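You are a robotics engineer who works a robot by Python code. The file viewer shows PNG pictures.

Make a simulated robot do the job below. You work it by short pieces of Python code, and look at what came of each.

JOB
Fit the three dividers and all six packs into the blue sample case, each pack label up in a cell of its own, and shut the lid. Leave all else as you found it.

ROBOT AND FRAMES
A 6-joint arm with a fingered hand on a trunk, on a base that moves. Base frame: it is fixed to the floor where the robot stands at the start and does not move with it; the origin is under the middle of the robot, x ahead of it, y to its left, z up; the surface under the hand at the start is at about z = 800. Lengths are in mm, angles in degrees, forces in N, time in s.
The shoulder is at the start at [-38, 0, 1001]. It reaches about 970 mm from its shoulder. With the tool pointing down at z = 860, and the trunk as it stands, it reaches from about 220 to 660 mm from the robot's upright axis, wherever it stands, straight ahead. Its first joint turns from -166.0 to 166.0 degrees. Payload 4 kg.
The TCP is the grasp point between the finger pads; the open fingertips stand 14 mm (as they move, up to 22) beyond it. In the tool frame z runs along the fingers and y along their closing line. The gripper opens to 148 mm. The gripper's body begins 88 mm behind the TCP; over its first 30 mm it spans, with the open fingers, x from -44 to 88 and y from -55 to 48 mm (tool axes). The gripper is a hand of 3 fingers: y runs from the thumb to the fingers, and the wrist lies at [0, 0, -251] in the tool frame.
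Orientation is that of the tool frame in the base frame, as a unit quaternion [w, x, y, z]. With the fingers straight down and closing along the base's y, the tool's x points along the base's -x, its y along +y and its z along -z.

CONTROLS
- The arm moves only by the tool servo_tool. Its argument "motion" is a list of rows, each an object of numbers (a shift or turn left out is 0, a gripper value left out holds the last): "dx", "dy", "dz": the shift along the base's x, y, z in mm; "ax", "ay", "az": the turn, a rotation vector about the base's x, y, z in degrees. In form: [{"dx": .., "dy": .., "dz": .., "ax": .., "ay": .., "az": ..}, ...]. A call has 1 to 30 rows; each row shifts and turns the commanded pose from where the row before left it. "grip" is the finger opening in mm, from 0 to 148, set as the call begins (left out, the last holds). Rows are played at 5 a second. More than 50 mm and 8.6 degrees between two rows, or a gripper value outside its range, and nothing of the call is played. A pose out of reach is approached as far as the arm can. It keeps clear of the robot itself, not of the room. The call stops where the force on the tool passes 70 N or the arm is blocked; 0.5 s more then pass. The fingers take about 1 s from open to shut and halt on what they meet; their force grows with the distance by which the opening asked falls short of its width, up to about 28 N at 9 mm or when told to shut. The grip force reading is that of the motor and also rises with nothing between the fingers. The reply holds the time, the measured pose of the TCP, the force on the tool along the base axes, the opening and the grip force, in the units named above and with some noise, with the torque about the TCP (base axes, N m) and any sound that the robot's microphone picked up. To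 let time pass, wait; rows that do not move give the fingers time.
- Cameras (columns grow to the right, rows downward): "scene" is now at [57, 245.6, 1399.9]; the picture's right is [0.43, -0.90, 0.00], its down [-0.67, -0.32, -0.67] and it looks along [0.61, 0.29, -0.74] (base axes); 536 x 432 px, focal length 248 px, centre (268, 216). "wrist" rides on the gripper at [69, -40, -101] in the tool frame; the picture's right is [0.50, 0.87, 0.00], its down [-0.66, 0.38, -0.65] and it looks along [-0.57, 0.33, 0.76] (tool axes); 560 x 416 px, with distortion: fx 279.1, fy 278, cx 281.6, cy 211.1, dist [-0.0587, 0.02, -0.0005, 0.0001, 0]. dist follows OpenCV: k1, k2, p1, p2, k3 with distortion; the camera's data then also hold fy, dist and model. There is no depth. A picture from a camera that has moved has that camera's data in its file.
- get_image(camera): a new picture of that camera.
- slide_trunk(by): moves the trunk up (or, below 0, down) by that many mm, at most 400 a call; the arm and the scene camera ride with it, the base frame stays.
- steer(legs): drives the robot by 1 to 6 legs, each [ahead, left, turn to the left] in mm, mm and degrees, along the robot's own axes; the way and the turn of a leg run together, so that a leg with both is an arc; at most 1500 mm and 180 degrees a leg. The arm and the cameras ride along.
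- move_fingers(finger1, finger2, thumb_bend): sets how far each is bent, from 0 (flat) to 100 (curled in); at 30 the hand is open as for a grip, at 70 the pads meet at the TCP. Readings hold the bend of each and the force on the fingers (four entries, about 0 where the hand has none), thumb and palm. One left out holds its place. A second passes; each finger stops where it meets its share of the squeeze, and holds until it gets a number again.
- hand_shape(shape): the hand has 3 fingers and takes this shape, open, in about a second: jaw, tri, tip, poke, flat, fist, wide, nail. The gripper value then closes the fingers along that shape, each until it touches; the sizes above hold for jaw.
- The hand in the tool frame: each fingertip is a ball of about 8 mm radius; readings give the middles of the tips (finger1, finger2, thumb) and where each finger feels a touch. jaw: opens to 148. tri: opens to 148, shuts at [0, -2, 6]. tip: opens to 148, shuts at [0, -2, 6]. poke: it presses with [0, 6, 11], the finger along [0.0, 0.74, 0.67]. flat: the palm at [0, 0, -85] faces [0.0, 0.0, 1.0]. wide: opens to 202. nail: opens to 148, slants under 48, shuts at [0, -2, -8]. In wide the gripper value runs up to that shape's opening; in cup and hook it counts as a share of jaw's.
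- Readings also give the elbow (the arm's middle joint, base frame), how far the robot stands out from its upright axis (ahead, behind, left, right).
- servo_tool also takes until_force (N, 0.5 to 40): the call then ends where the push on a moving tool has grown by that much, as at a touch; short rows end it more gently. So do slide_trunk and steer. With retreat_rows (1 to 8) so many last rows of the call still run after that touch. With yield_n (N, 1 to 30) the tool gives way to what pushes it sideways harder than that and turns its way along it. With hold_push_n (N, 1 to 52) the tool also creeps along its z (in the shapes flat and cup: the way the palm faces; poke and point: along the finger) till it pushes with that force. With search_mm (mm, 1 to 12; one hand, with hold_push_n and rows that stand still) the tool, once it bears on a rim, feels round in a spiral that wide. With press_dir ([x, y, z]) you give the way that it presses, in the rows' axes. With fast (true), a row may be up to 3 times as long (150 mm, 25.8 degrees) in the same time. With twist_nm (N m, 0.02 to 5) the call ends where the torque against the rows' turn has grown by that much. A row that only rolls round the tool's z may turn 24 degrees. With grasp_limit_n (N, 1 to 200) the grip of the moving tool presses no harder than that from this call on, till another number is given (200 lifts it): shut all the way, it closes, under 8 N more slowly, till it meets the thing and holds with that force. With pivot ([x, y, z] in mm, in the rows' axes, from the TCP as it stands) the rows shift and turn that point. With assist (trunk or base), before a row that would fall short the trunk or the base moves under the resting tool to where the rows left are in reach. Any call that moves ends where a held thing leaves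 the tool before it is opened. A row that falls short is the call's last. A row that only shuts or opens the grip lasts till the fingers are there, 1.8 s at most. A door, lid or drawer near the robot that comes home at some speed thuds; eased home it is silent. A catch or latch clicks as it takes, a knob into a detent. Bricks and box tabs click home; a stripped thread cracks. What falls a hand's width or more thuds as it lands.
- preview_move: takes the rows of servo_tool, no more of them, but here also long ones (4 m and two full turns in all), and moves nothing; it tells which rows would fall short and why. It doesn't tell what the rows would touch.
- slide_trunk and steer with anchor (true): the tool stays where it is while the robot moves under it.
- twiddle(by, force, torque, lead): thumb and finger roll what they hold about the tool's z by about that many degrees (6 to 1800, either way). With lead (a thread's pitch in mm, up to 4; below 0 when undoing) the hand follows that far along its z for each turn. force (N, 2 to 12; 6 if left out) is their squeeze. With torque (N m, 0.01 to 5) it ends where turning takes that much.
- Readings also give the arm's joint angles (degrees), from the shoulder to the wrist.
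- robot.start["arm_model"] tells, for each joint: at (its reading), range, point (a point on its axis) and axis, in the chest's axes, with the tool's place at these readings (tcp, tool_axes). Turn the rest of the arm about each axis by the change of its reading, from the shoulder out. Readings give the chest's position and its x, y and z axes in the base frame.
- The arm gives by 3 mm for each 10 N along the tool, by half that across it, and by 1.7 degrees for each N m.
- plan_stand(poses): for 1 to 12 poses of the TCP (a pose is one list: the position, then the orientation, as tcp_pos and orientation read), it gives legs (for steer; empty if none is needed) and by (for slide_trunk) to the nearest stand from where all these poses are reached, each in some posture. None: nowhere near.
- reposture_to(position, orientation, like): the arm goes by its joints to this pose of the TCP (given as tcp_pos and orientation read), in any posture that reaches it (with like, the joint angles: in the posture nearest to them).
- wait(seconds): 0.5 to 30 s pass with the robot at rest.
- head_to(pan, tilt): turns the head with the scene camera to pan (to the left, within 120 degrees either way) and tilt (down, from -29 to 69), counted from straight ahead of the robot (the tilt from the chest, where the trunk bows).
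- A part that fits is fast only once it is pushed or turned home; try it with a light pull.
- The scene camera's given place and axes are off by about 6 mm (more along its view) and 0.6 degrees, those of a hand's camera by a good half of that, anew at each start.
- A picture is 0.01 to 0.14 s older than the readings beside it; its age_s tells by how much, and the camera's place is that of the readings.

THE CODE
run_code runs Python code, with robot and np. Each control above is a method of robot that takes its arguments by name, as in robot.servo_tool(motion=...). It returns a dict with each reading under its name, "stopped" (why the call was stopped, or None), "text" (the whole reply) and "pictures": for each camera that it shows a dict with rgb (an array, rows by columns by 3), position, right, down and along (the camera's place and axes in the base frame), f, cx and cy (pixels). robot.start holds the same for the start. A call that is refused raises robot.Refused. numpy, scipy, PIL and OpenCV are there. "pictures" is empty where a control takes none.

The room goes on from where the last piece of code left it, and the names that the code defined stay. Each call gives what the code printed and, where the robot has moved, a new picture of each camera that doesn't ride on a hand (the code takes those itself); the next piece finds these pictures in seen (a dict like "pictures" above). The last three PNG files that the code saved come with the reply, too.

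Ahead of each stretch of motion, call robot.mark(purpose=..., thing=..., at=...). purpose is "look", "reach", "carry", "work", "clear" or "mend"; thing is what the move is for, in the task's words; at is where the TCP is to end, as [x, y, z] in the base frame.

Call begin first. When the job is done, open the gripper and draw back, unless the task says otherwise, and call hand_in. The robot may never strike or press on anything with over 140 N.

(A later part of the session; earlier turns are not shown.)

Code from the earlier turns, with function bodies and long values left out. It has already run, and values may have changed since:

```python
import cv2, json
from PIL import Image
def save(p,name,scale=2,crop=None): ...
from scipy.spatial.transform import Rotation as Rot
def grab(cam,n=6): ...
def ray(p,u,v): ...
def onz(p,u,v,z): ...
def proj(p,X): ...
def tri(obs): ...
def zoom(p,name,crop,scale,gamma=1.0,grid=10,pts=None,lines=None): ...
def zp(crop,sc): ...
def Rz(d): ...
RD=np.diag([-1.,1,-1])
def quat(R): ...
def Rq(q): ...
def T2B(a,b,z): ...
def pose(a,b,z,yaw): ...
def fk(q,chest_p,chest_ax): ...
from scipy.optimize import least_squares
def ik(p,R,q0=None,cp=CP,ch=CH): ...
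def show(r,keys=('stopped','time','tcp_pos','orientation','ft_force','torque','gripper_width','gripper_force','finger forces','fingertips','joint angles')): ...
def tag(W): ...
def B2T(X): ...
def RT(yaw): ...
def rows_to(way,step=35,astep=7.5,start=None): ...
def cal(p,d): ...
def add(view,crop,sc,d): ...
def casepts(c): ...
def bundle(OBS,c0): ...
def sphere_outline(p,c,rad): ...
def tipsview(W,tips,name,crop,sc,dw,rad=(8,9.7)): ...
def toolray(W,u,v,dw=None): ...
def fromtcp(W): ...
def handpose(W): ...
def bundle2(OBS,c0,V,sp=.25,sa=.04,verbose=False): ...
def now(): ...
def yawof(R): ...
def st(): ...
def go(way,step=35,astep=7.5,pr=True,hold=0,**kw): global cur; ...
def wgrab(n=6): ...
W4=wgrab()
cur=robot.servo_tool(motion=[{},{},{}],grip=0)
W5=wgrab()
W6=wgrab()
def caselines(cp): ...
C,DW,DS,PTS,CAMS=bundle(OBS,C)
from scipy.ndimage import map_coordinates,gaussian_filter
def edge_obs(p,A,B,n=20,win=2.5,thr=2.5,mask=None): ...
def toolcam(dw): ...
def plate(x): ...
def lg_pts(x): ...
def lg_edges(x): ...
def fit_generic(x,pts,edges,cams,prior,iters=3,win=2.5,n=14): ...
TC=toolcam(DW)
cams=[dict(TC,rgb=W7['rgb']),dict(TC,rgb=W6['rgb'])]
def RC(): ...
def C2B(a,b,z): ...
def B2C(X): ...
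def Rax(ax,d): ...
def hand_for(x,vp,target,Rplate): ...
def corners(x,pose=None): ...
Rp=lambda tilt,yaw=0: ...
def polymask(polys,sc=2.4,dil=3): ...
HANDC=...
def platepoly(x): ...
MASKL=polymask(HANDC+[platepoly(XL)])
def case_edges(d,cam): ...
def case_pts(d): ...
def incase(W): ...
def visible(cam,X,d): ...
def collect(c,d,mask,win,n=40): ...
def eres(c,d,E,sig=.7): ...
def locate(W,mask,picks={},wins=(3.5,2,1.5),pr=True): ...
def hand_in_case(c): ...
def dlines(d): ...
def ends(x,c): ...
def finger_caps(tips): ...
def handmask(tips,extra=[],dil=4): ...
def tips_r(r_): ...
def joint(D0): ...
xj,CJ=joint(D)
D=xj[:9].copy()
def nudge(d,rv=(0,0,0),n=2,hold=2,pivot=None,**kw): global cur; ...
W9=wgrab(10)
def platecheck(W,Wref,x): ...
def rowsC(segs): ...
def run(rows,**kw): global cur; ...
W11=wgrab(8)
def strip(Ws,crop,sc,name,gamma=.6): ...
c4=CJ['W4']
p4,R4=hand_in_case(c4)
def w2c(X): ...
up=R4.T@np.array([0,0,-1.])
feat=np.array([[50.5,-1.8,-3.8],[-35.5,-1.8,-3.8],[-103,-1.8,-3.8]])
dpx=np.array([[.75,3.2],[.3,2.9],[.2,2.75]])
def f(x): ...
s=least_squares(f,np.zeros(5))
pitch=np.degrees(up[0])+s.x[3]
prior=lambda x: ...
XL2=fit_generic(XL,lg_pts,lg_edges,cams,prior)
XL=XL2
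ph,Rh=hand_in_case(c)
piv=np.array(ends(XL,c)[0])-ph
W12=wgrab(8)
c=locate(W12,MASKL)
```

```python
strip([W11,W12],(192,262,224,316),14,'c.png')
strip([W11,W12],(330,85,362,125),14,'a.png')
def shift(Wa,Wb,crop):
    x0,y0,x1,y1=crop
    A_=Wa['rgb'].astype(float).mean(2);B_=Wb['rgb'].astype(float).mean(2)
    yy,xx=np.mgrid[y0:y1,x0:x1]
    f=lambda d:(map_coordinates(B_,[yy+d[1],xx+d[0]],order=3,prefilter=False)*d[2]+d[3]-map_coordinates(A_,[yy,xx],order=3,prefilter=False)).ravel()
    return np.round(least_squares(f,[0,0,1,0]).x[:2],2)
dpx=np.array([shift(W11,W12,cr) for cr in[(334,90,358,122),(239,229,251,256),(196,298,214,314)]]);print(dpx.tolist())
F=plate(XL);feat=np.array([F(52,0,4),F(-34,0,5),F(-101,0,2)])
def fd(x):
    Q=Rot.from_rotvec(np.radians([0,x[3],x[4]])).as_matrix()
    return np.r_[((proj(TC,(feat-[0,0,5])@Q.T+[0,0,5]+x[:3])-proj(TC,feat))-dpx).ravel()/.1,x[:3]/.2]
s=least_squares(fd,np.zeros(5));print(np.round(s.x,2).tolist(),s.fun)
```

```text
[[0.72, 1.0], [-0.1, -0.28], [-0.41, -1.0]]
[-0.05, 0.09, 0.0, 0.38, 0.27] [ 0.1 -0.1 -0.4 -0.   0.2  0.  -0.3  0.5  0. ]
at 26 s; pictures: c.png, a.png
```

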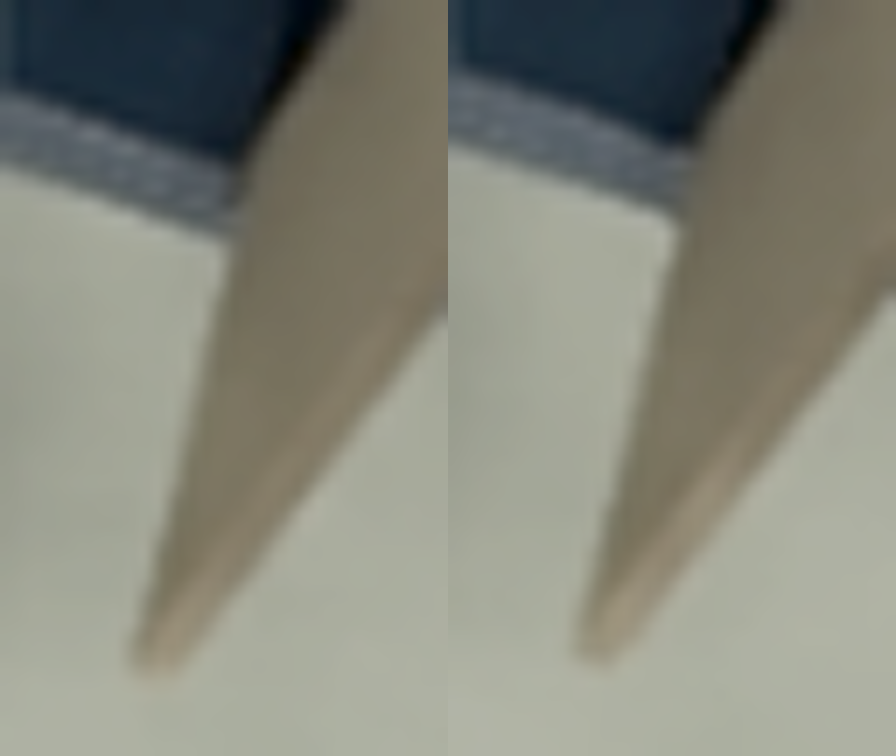

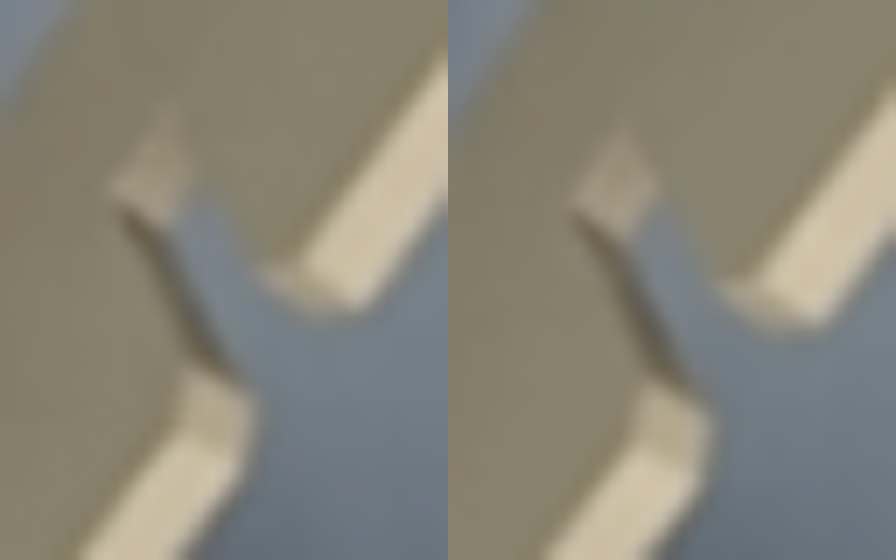

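```python
def inhand(Wa,Wb,x,crops=[(334,90,358,122),(239,229,251,256),(196,298,214,314)],fp=[(52,0,4),(-34,0,5),(-101,0,2)]):
    dpx=np.array([shift(Wa,Wb,cr) for cr in crops]);F=plate(x);feat=np.array([F(*v) for v in fp])
    def fd(y):
        Q=Rot.from_rotvec(np.radians([0,y[3],y[4]])).as_matrix()
        return np.r_[((proj(TC,(feat-[0,0,5])@Q.T+[0,0,5]+y[:3])-proj(TC,feat))-dpx).ravel()/.1,y[:3]/.3]
    y=least_squares(fd,np.zeros(5)).x;print('in-hand change',np.round(y,2).tolist())
    x=x.copy();x[:3]+=y[:3];x[4:6]+=y[3:];return x
ph,Rh=hand_in_case(c);piv=np.array(ends(XL,c)[0])-ph
run(rowsC([([0,-.15,-.5],[0,0,-.42],5),([0,0,0],[0,0,0],2)]),pivot=(RC()@piv).tolist(),until_force=2.5)
W13=wgrab(8);c=locate(W13,MASKL);x=inhand(W11,W13,XL);print(ends(XL,c),ends(x,c))
```

```text
t 27.9 stop None T [643.6, 80.66, 847.62] yaw -92.25 z [-0.83, 0.54] F [-0.1  0.6 -0.4] Tq [-0.02, 0.02, 0.0] w 2.0 28.0 [0.0, 0.0, 0.1, 0.0, 26.2, 0.0] j [-10.8, 16.3, 0.0, 107.3, -2.0, 45.9, 13.3]
{'mean force': [-0.36, -0.09, -0.58], 'touch': [None, None, [-0.6, -2.6, 5.2]]}
loc [-0.13, 0.11, -0.86, -0.06, -0.16, -0.04] n 186 rms 0.32 [(0, 26, 0.04), (1, 13, -0.11), (2, 18, 0.07), (3, 14, 0.07), (4, 21, -0.19), (5, 11, 0.2), (6, 21, -0.29), (7, 5, -0.0), (8, 18, 0.07), (9, 8, 0.39), (10, 18, 0.23), (11, 7, -0.41)]
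in-hand change [-0.04, 0.12, 0.16, 0.1, -0.06]
[[8.09, -101.82, -2.68], [8.56, 101.82, -2.62]] [[8.32, -101.83, -3.02], [8.57, 101.81, -2.61]]
at 28 s; pictures: scene
```

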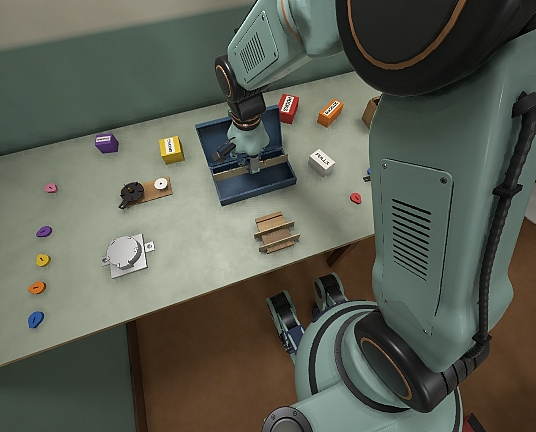

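```python
run(rowsC([([-.35,0,-3],[0,0,0],2),([0,0,-14],[0,0,0],5),([0,0,-6],[0,0,0],7),([0,0,0],[0,0,0],2)]),until_force=5)
W14=wgrab(8);c=locate(W14,MASKL);x=inhand(W11,W14,XL);print(ends(XL,c),ends(x,c))
zoom(W14,'b.png',(0,0,560,416),2.4,0.6,20)
print(cur['text'][:300])
```

```text
t 31.3 stop None T [643.39, 79.39, 827.03] yaw -92.32 z [-0.68, 0.44] F [-0.1 -0.7  2.1] Tq [0.03, -0.01, -0.01] w 2.0 28.1 [0.0, 0.0, 0.0, 0.0, 26.8, 0.0] j [-10.6, 18.4, 0.0, 108.2, -2.1, 42.9, 13.3]
{'mean force': [-0.57, -0.09, 2.71], 'touch': [None, None, [0.2, -2.7, 5.3]]}
loc [0.23, -0.7, -0.76, 0.08, -0.12, -0.11] n 194 rms 0.35 [(0, 30, -0.03), (1, 15, -0.18), (2, 18, 0.15), (3, 15, 0.06), (4, 18, -0.28), (5, 14, 0.19), (6, 20, -0.28), (7, 5, 0.04), (8, 19, 0.11), (9, 8, 0.15), (10, 19, 0.22), (11, 7, -0.38)]
in-hand change [-0.16, -0.15, 0.16, -0.1, 0.5]
[[7.94, -102.17, -24.09], [8.4, 101.47, -23.97]] [[6.89, -102.35, -24.06], [9.14, 101.27, -24.32]]
time: 31.3
tcp_pos: [550.7, 342.8, 826.7]
orientation: [-0.007, 0.554, 0.832, -0.002]
ft_force: [0.2, -0.7, 2.1]
mean force: [-0.57, -0.09, 2.71]
torque: [0.03, 0.0, -0.01]
gripper_width: 2.0
gripper_force: 28.1
shape: jaw
bend: [71.0, 71.0, 69.0]
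finger forces: [0.0, 0.0, 0.0, 0.0, 26.8, 0.0]
finge
at 31 s; pictures: scene, b.png
```

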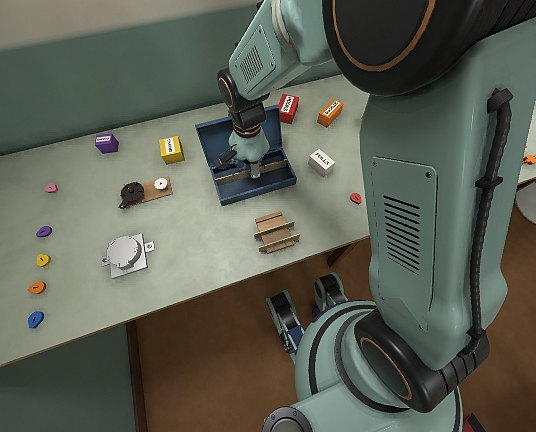

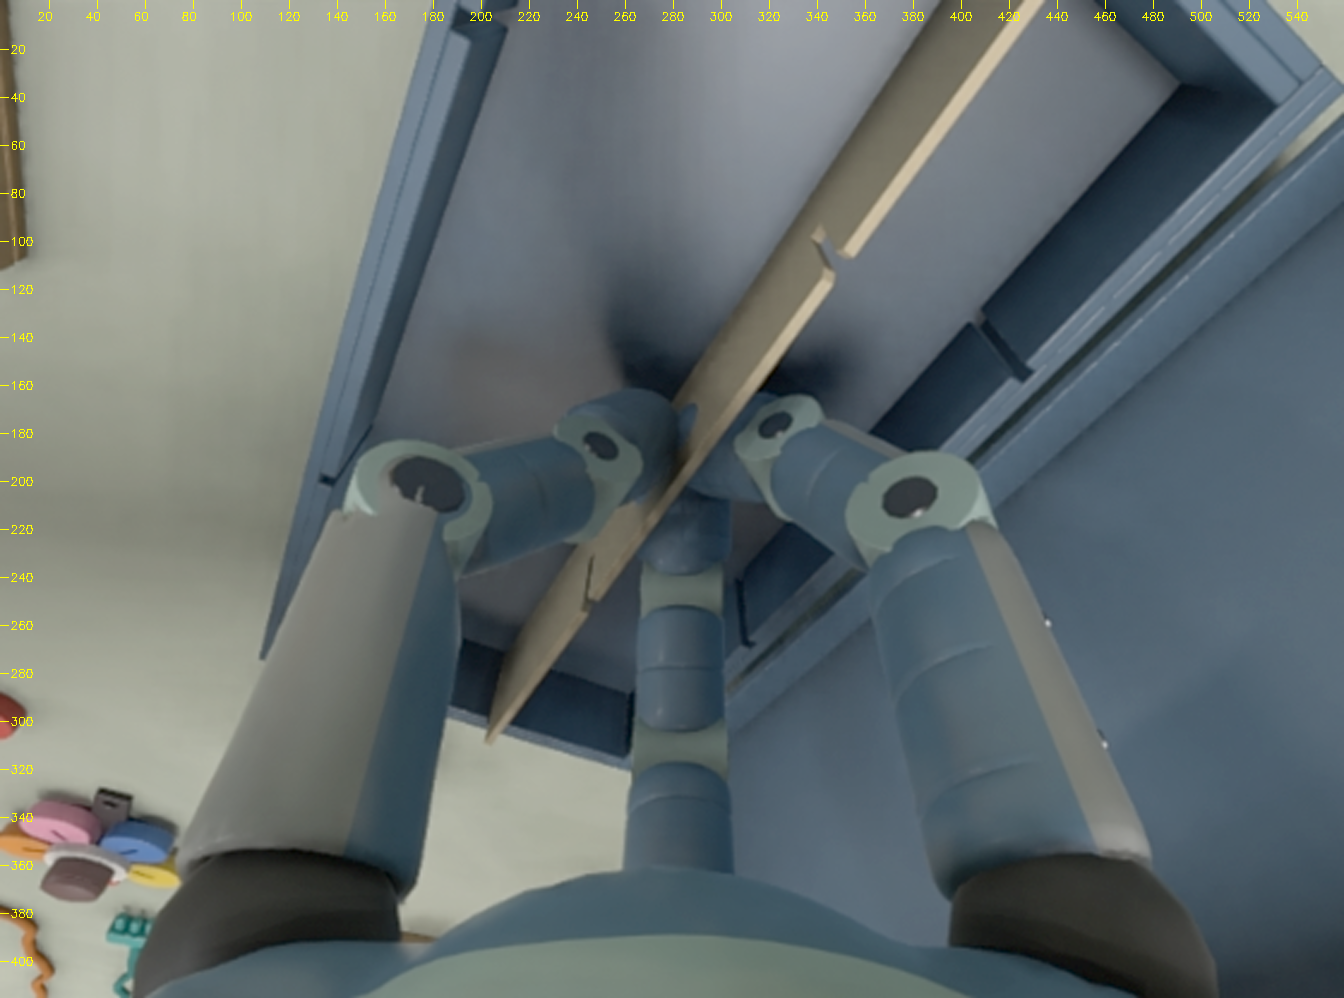

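```python
def onplane(p,u,v,P0,n):
    d=ray(p,u,v);return p['position']+d*((P0-p['position'])@n)/(d@n)
nn=RC()[:,0]
for k,obs in(('s1',[('W2',439.3,3),('W0',382.3,96)]),('s2',[('W2',391.5,37.5),('W0',385.5,130)])):
    for v,u_,v_ in obs:
        X=onplane(CAMS[v],u_,v_,PTS[k+'L'],nn);print(k,v,B2T(X),'from L',np.linalg.norm((X-PTS[k+'L'])[:2]))
robot.mark(purpose='clear',thing='the long divider',at=T2B(640,80,862).tolist())
run([{}],grip=18)
p,R=now()
robot.mark(purpose='reach',thing='the first short divider',at=T2B(430.8,109.5,831.5).tolist())
go([(p+[0,0,22],R,11),(T2B(600,86,880),RT(-92),30),(T2B(470,105,880),RT(-92),45),(T2B(431,109.5,862),RT(-91.9),25)],hold=1)
W15=wgrab(8);S6=grab('scene',8)
zoom(cal(W15,DW),'a.png',(0,0,560,416),2.4,0.7,20,lines=[[PTS['s1L'],PTS['s1R'],PTS['s1Rb']],[PTS['s2L'],PTS['s2R']]])
zoom(S6,'b.png',(180,90,380,270),6,0.8,20)
```

```text
s1 W2 [427.9  79.4 810.9] from L 59.50714921102051
s1 W0 [428.   81.1 808.6] from L 57.82871609005204
s2 W2 [463.6  94.1 810.9] from L 43.235670508773524
s2 W0 [463.7  95.4 811.6] from L 41.94891377799273
t 32.3 stop None T [642.79, 79.85, 823.17] yaw -92.36 z [-0.71, 0.64] F [-0.7 -0.2  0.4] Tq [-0.02, 0.01, -0.02] w 17.5 0.0 [0.0, 0.0, 0.0, 0.1, 0.0, 0.0] j [-10.6, 18.6, 0.0, 108.3, -2.1, 42.7, 13.3]
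{'mean force': [-0.05, 0.05, 1.72]}
t 34.5 stop None T [431.07, 109.67, 862.22] yaw -91.79 z [0.48, -0.34] F [-0.5  0.7  0.3] Tq [-0.05, 0.01, -0.01] w 18.5 0.0 [0.1, 0.1, 0.0, 0.0, 0.1, 0.0] j [-26.7, -8.6, 0.0, 143.3, -9.6, 35.4, 34.9]
at 35 s; pictures: scene, a.png, b.png
```

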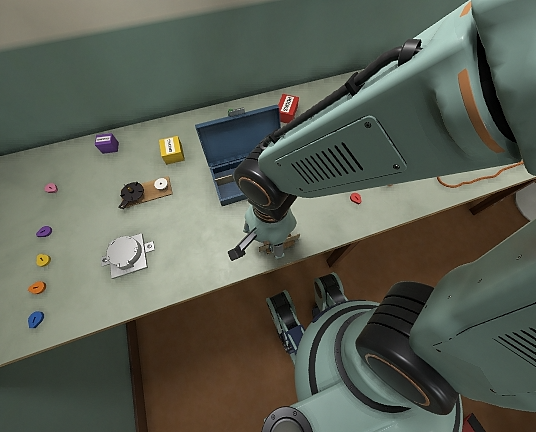

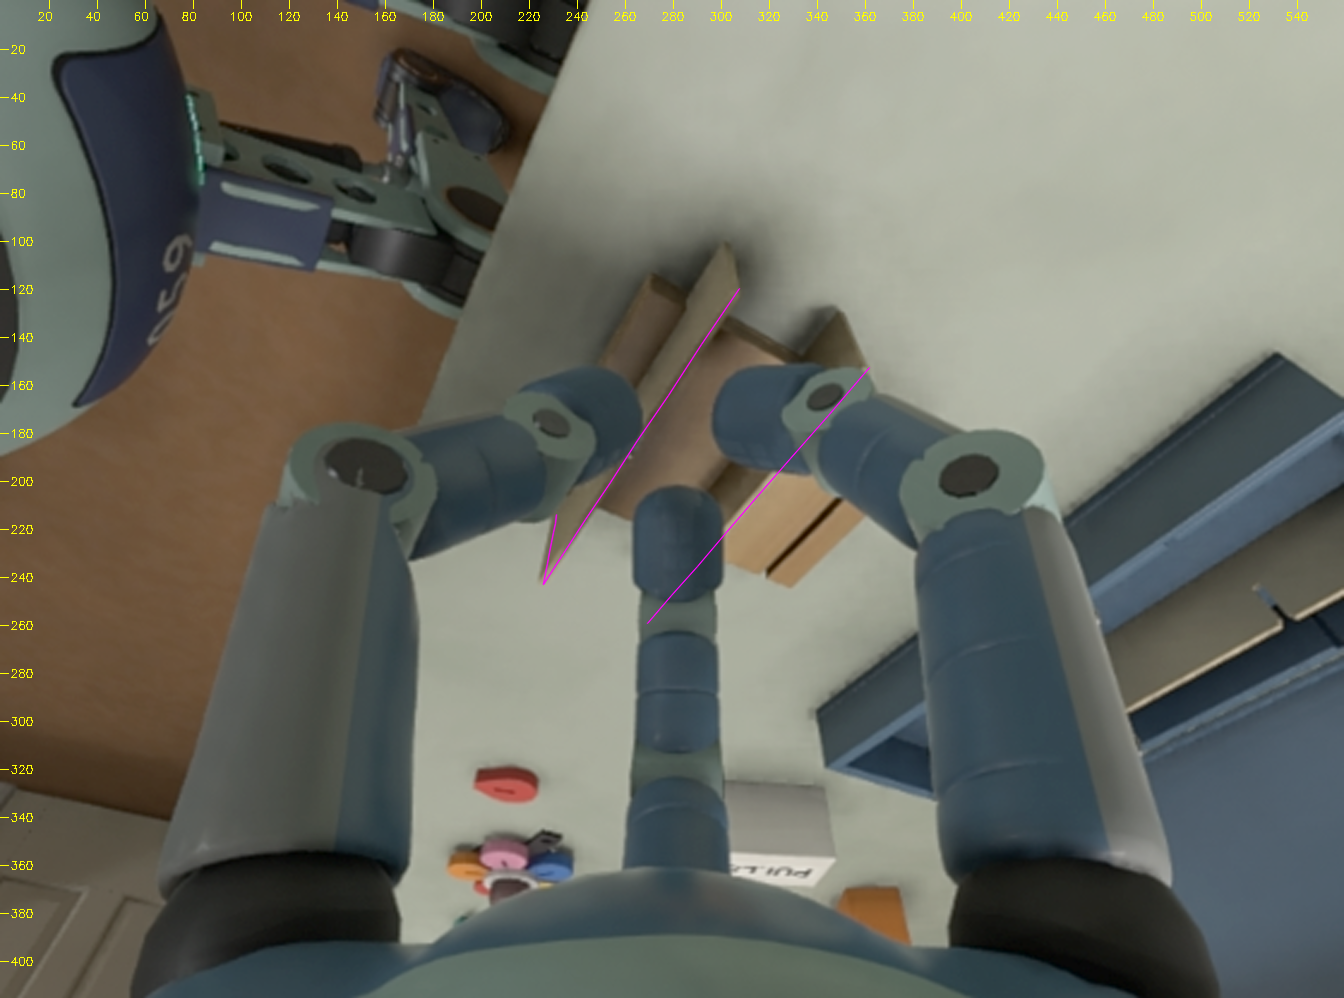

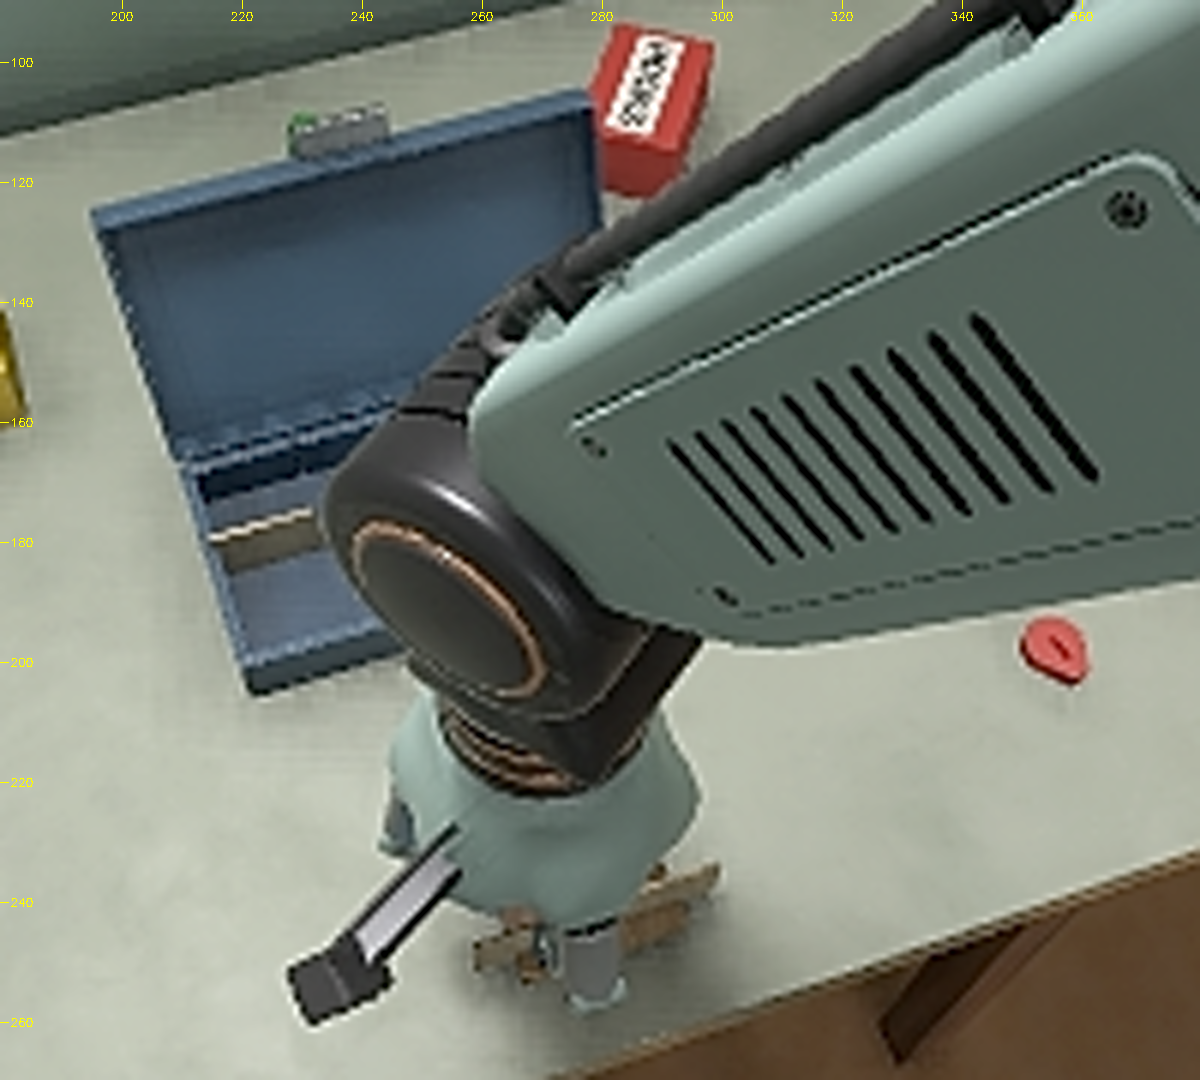

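```python
go([(T2B(430.8,109.5,831.3),RT(-91.9),11)],hold=1)
W16=wgrab(8)
run([{},{}],grip=0);print(cur['fingertips'])
W17=wgrab(8)
zoom(cal(W16,DW),'a.png',(180,80,380,320),4.5,0.7,20,lines=[[PTS['s1L'],PTS['s1R'],PTS['s1Rb']],[PTS['s2L'],PTS['s2R']]])
zoom(cal(W17,DW),'b.png',(180,80,380,320),4.5,0.7,20)
```

```text
t 35.5 stop None T [430.84, 108.63, 832.97] yaw -91.84 z [-0.26, -0.11] F [ 0.6  0.2 -0.1] Tq [0.0, -0.01, 0.0] w 18.5 0.0 [0.0, 0.0, 0.0, 0.0, 0.0, 0.1] j [-25.7, -3.8, 0.0, 144.9, -10.1, 29.3, 35.0]
t 36.9 stop None T [431.32, 108.57, 832.8] yaw -91.83 z [-0.14, -0.08] F [ 2.6 -0.4  0.4] Tq [0.02, -0.08, -0.01] w 3.2 27.8 [0.0, 0.0, 0.1, 0.1, 24.0, 0.0] j [-25.7, -3.8, 0.0, 145.0, -10.1, 29.2, 35.0]
{'mean force': [0.6, 0.17, 0.2], 'touch': [None, None, [-0.1, -3.1, 4.8]]}
[[4.9, 3.7, 5.1], [-5.0, 4.4, 4.5], [-0.2, -8.0, 5.5]]
at 37 s; pictures: scene, a.png, b.png
```

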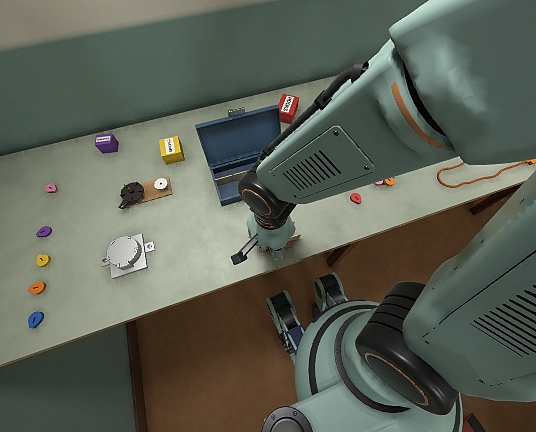

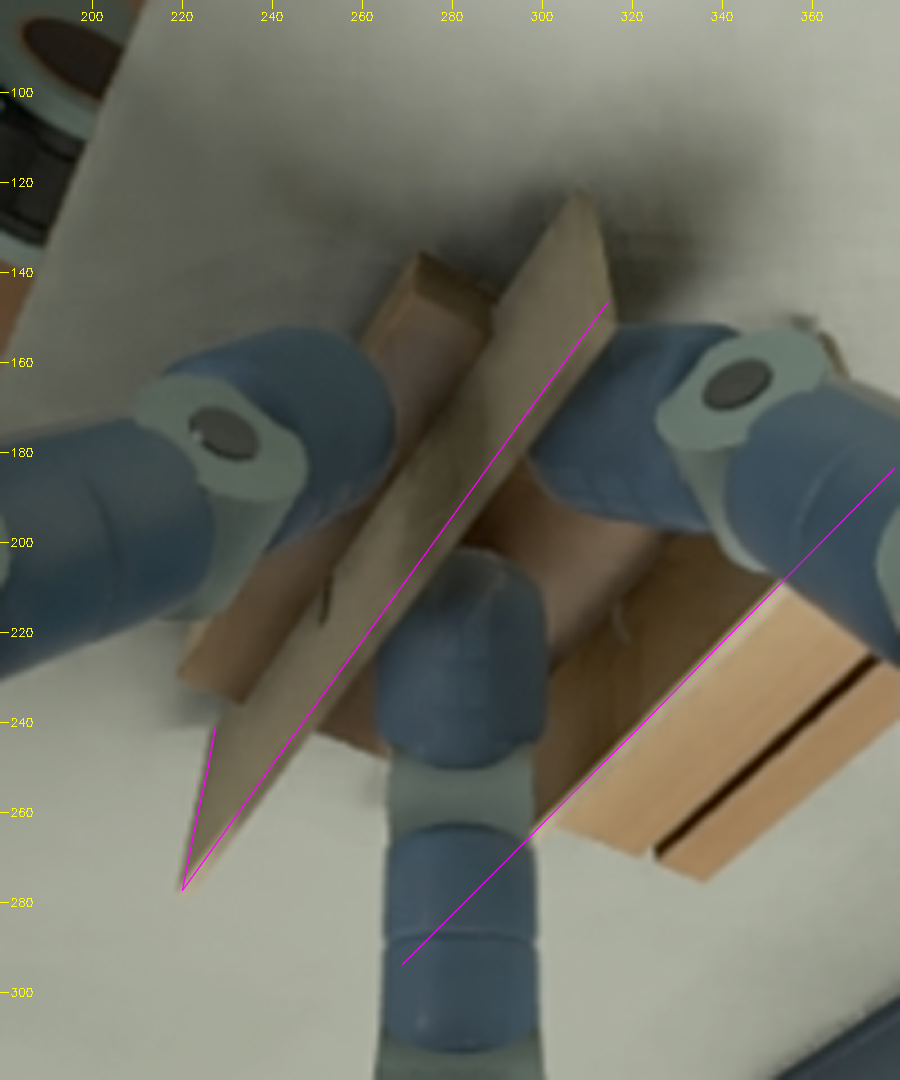

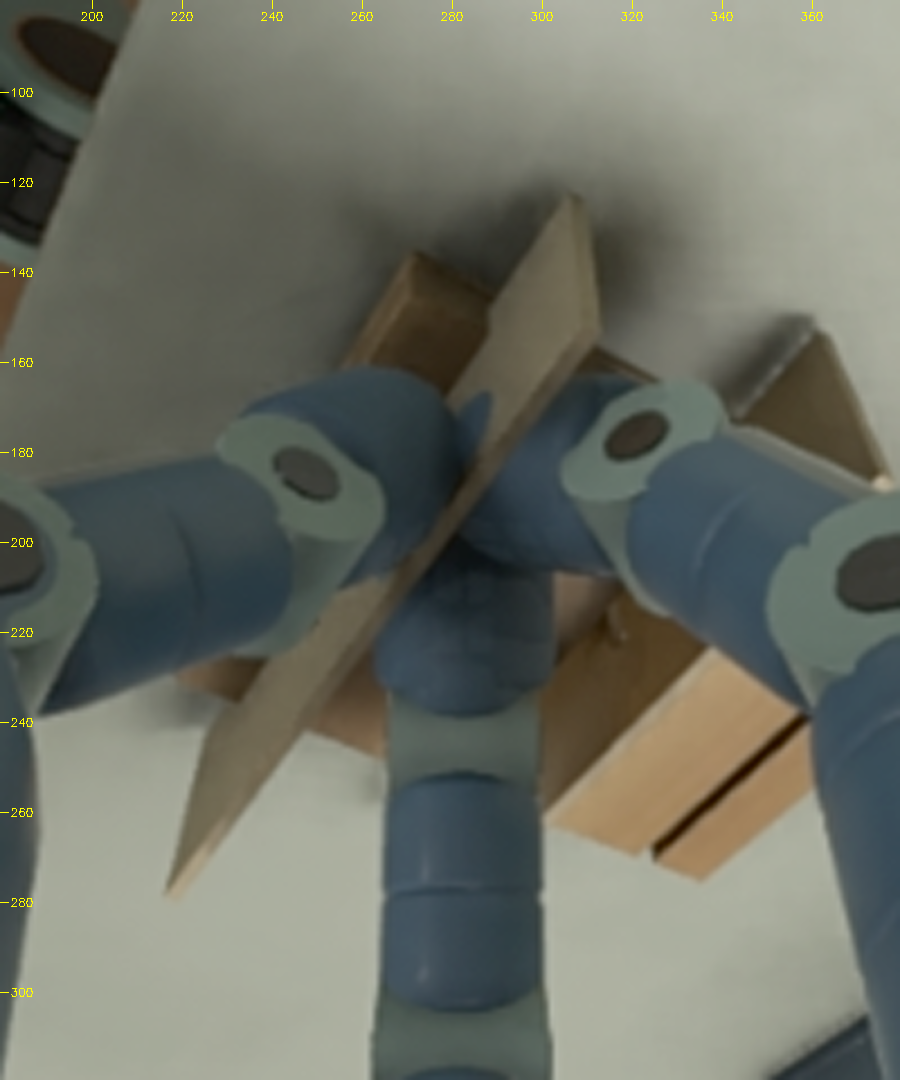

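```python
RH=lambda yaw:RC()@Rz(yaw)@RD
robot.mark(purpose='carry',thing='the first short divider',at=C2B(-22.5,D[8]+1.7,833).tolist())
p,R=now()
go([(p+T2B(1,0,4),R,4),(p+T2B(1,0,22),R,9),(p+T2B(10,-3,48),R,25),(C2B(-26,D[8]+2,880),RH(-8)),(C2B(-22.5,D[8]+1.7,869),RH(0),6)],astep=8.3,hold=2)
W18=wgrab(10)
zoom(cal(W18,DW),'a.png',(0,0,560,416),2.4,0.6,20,lines=caselines(casepts(C)))
zoom(W18,'b.png',(270,105,335,185),14,0.6,10)
zoom(W18,'c.png',(200,200,280,295),12,0.6,10)
```

```text
t 41.1 stop None T [607.74, 48.22, 868.68] yaw -2.21 z [0.16, -0.34] F [-0.2 -1.  -0.4] Tq [-0.01, 0.04, 0.0] w 3.0 27.9 [0.1, 0.0, 0.0, 0.0, 25.3, 0.0] j [-8.0, 9.3, 0.0, 114.8, -2.8, 44.7, -78.9]
{'mean force': [0.0, -0.07, 0.1], 'touch': [None, None, [-0.3, -2.6, 3.7]]}
at 41 s; pictures: scene, a.png, b.png, c.png
```

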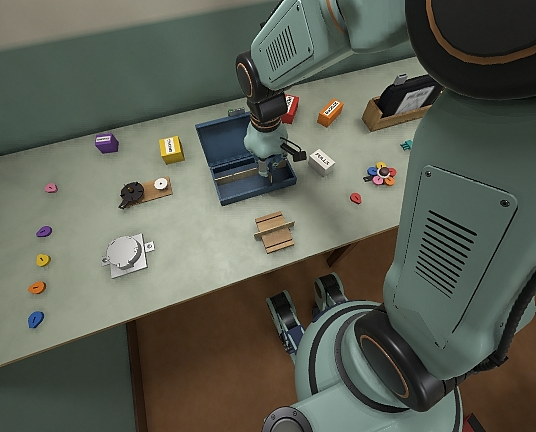

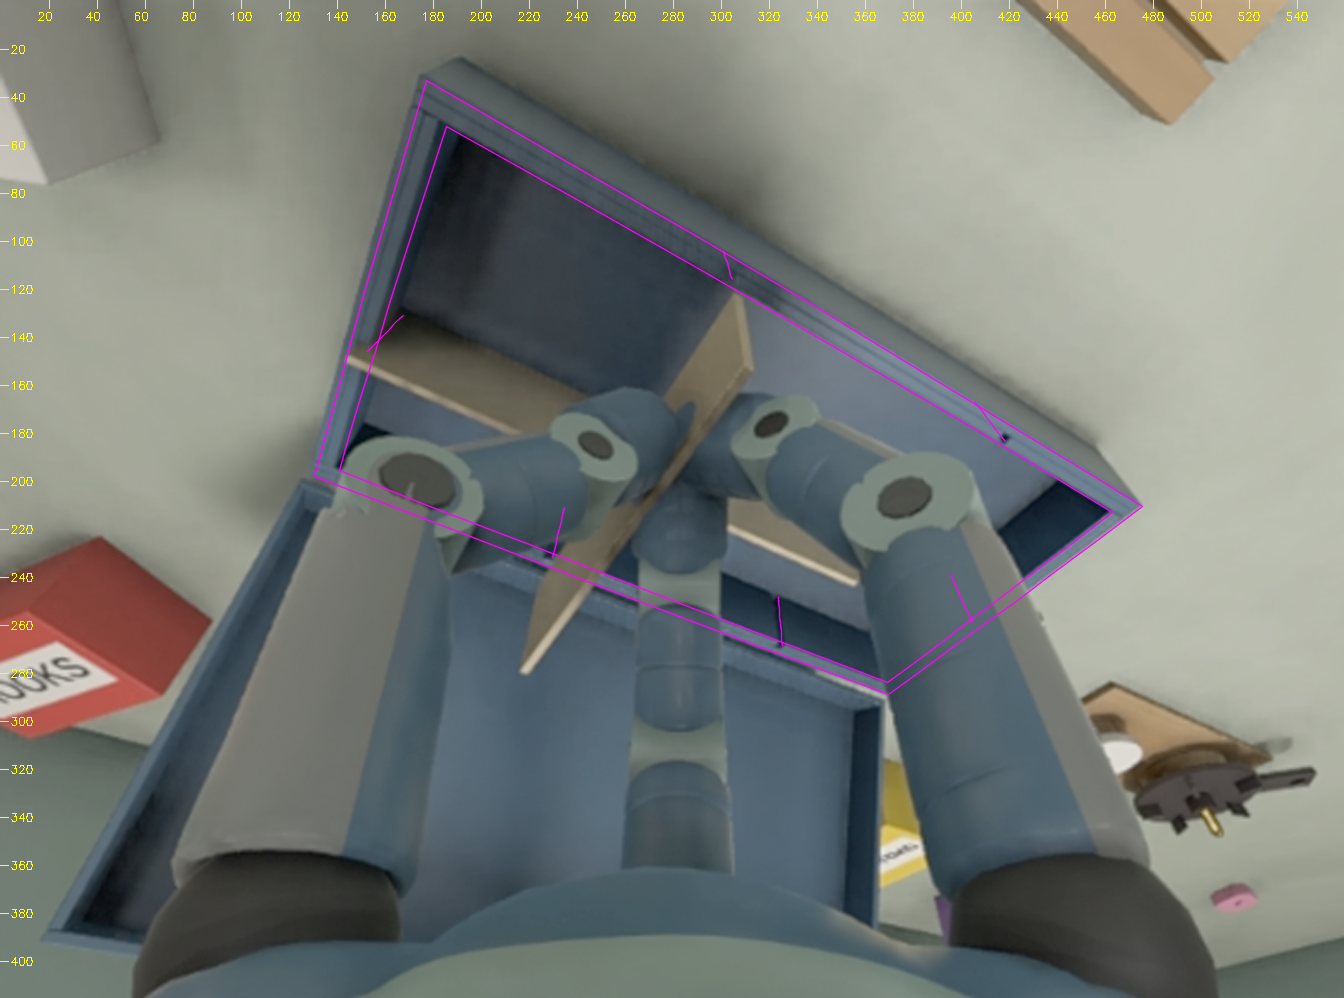

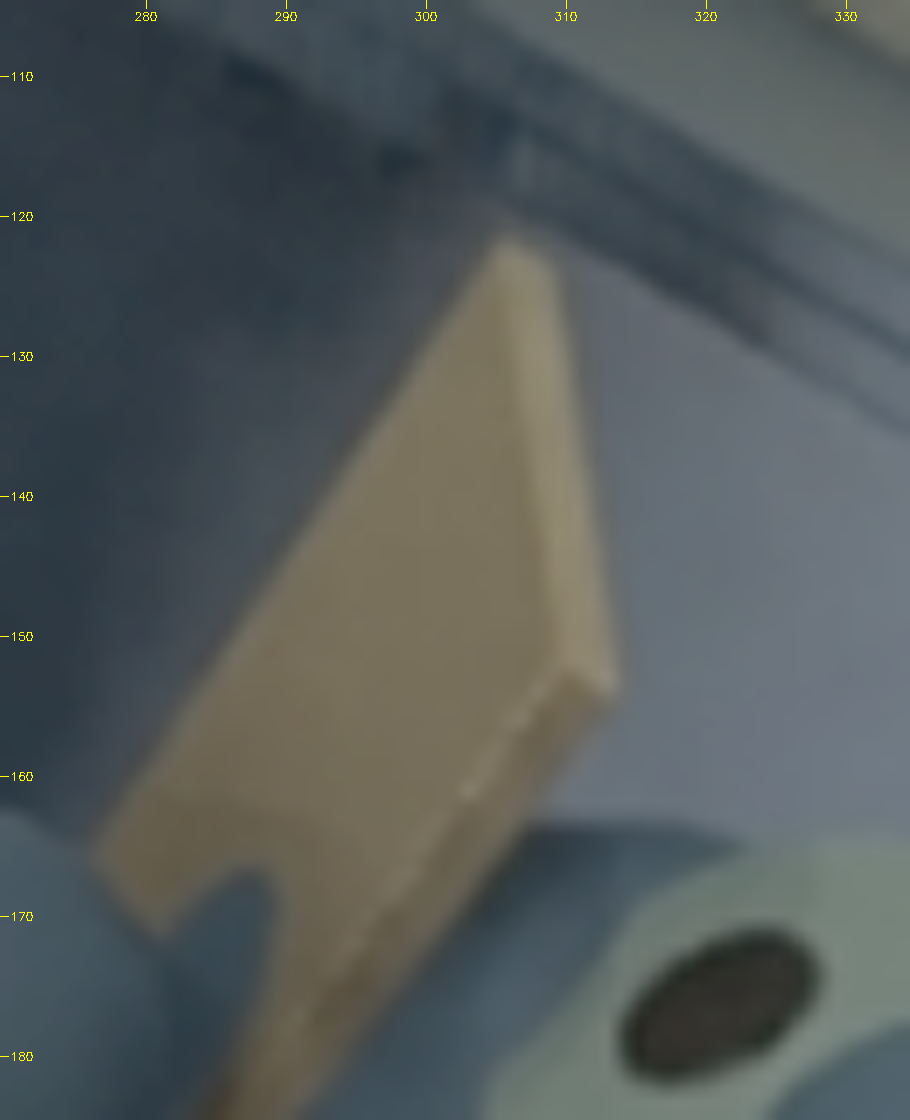

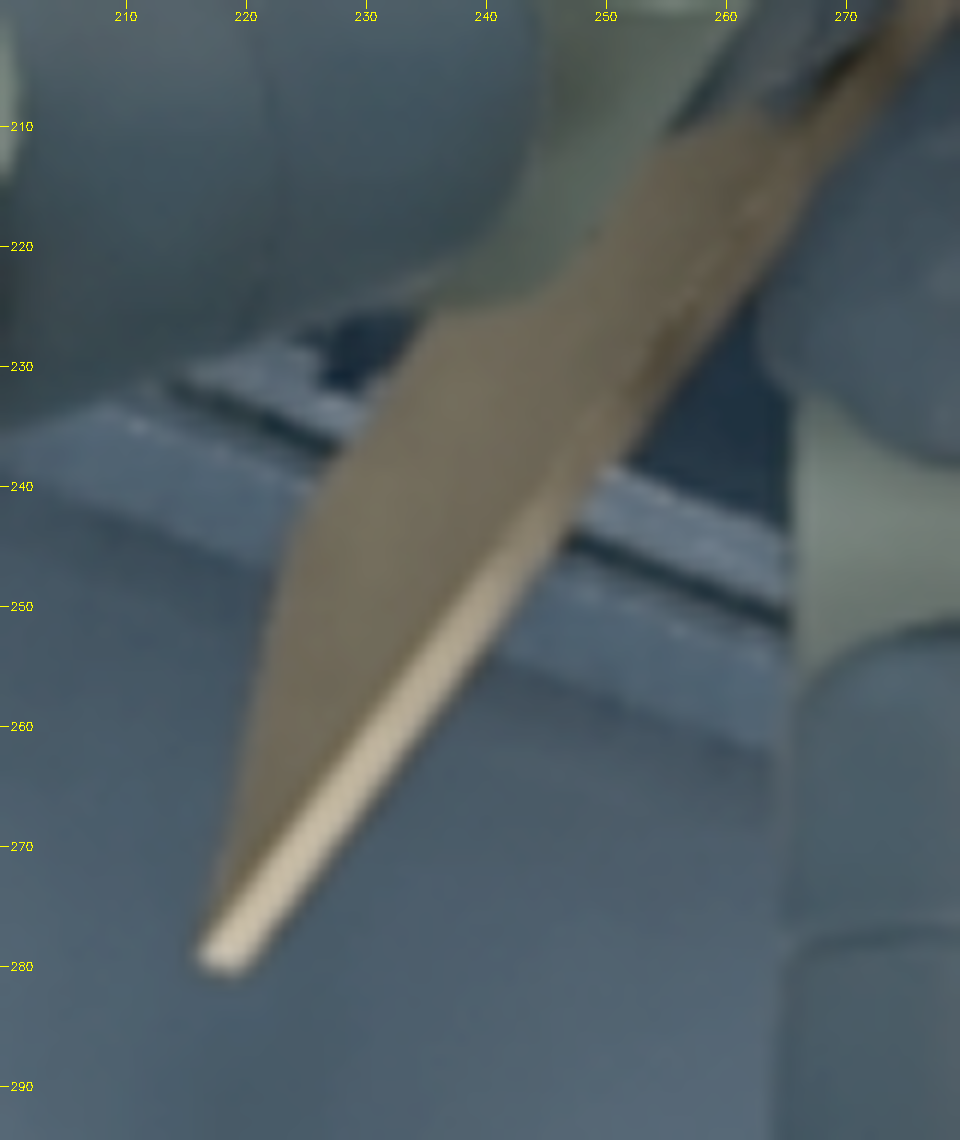

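```python
def boxpoly(c,lo_,hi_):
    g=[np.linspace(lo_[i],hi_[i],8 if hi_[i]-lo_[i]>40 else 2) for i in range(3)]
    X=np.array([[a_,b_,c_] for a_ in g[0] for b_ in g[1] for c_ in g[2]])
    d=X-c['position'];ok=(d@c['along']>25)&(np.abs(d@c['right'])<1.5*(d@c['along']))&(np.abs(d@c['down'])<1.3*(d@c['along']))
    if ok.sum()<3: return None
    return cv2.convexHull((proj(c,X[ok])*2.4).astype(np.float32))[:,0]
FIX=[((D[6]-1,-102,-23.5),(D[6]+1,102,7))]
def fixmask(W):
    c=incase(W);ps=[boxpoly(c,*b_) for b_ in FIX]
    return polymask([p_ for p_ in ps if p_ is not None],dil=5)
def sh_edges(x):
    F=plate(x);L,h,t=x[6:9];x0=x[0]
    return [(F(L/2-27,-t/2,h),F(L/2-2,-t/2,h)),(F(L/2,t/2,3),F(L/2,t/2,h-3)),(F(L/2,-t/2,3),F(L/2,-t/2,h-3)),(F(L/2-7,t/2,0),F(L/2-1,t/2,0)),(F(-L/2+2,t/2,0),F(-L/2+45,t/2,0)),(F(-L/2+4,-t/2,0),F(-L/2+30,-t/2,0)),(F(-L/2,-t/2,3),F(-L/2,-t/2,h-3)),(F(-L/2+2,-t/2,h),F(-L/2+16,-t/2,h))]
def mk_shpts(pk):
    def fn(x):
        F=plate(x);L,h,t=x[6:9]
        return list(zip([F(L/2,-t/2,0),F(L/2,t/2,0),F(L/2,-t/2,h),F(L/2,t/2,h),F(-L/2,-t/2,0),F(-L/2,t/2,0),F(-L/2,-t/2,h)],pk))
    return fn
zb=zp((270,105),14);zc=zp((200,200),12)
pk=[zb(566,671),zb(616,695),zb(502,236),zb(548,258),zc(197,960),zc(236,975),zc(289,540)]
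prs=lambda x:np.r_[(x[6]-103.6)/.25,(x[7]-30.6)/.5,(x[8]-2.05)/.1,x[3]/3,(x[4]+0.1)/.35,(x[2]+1)/1.2]
XS=fit_generic(np.array([-22,-2,-1,0,0,0,103.6,30.6,2.05]),mk_shpts(pk),sh_edges,[dict(TC,rgb=W18['rgb'])],prs,win=2)
MASKS=polymask(HANDC+[platepoly(XS)],dil=5)
c=locate(W18,MASKS|fixmask(W18),wins=(4.5,2.5,1.5));print(ends(XS,c),D[8])
ph,Rh=hand_in_case(c);Q=Rh@Rot.from_rotvec(np.radians(XS[3:6])).as_matrix();print('plate down',np.round(np.degrees(Q[:2,2]),2).tolist())
zoom(c,'a.png',(120,10,500,310),3.4,0.6,20,lines=dlines(D)+[[ph+Rh@a_,ph+Rh@b_] for a_,b_ in sh_edges(XS)])
```

```text
x [-23.67, -2.24, -0.49, 0.01, 0.37, 0.27, 103.58, 30.46, 2.1] 
sd [0.36, 0.2, 0.51, 0.24, 0.3, 0.12, 0.25, 0.43, 0.07] rms 0.6655587870864734 130
loc [1.4, 0.55, 0.4, -0.01, -0.08, -0.21] n 186 rms 0.38 [(0, 40, -0.04), (1, 38, 0.06), (3, 27, -0.14), (5, 13, 0.21), (6, 8, -0.24), (7, 13, 0.12), (8, 10, 0.16), (9, 11, -0.09), (10, 12, 0.04), (11, 8, 0.02)]
[[51.66, -33.9, 11.92], [-51.92, -33.21, 12.07]] -34.081634170705996
plate down [-0.09, -0.51]
at 41 s; pictures: a.png
```

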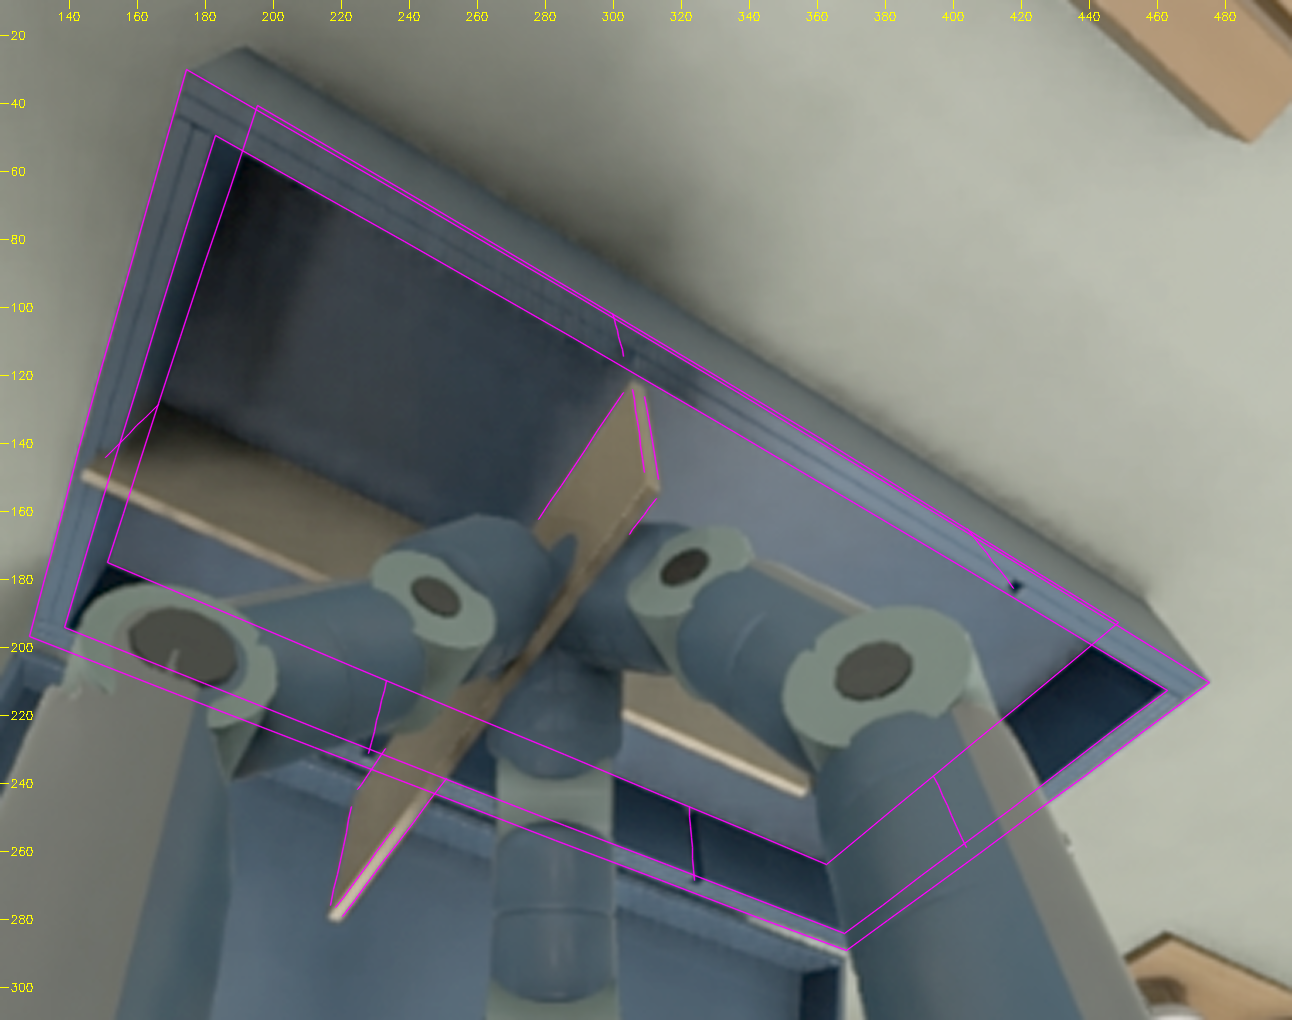

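```python
robot.mark(purpose='work',thing='the first short divider into its grooves',at=C2B(-23,D[8]+2,833).tolist())
e=np.array(ends(XS,c));piv=e.mean(0)-ph
run(rowsC([([.13,-.53,-3.5],[0,0,.33],2),([0,0,-7],[0,0,0],6),([0,0,0],[0,0,0],2)]),pivot=(RC()@piv).tolist(),until_force=2.5)
def shcheck(W,Wref,x):
    out=[]
    for A_,B_ in sh_edges(x):
        o1=edge_obs(dict(TC,rgb=W['rgb']),A_,B_,10,2.5);o0=edge_obs(dict(TC,rgb=Wref['rgb']),A_,B_,10,2.5)
        d0={o[0]:o for o in o0};dd=[(o[1]-d0[o[0]][1])@o[2] for o in o1 if o[0] in d0]
        out.append(round(float(np.median(dd)),2) if dd else None)
    return out
W19=wgrab(8);c=locate(W19,MASKS|fixmask(W19),wins=(4.5,2.5,1.5));print(ends(XS,c),shcheck(W19,W18,XS))
zoom(W19,'b.png',(200,95,340,295),6,0.55,10)
```

```text
t 43.2 stop None T [608.56, 48.22, 859.16] yaw -1.76 z [0.1, -0.4] F [ 0.2 -0.1 -0.4] Tq [-0.01, 0.03, -0.03] w 3.0 28.0 [0.1, 0.0, 0.0, 0.0, 25.4, 0.0] j [-7.8, 10.3, 0.0, 115.4, -2.8, 43.1, -79.5]
{'mean force': [-0.09, -0.27, 0.31], 'touch': [None, None, [0.1, -3.2, 4.7]]}
loc [1.1, -0.87, 0.14, 0.03, -0.17, -0.23] n 185 rms 0.43 [(0, 40, -0.03), (1, 35, 0.06), (3, 26, -0.17), (5, 15, 0.13), (6, 9, -0.27), (7, 13, 0.15), (8, 11, 0.21), (9, 11, -0.09), (10, 11, 0.11), (11, 8, -0.02)]
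[[51.58, -34.52, 1.56], [-52.01, -34.58, 1.81]] [-0.05, 0.07, 0.0, -0.05, 0.02, 0.01, 0.01, 0.23]
at 43 s; pictures: scene, b.png
```

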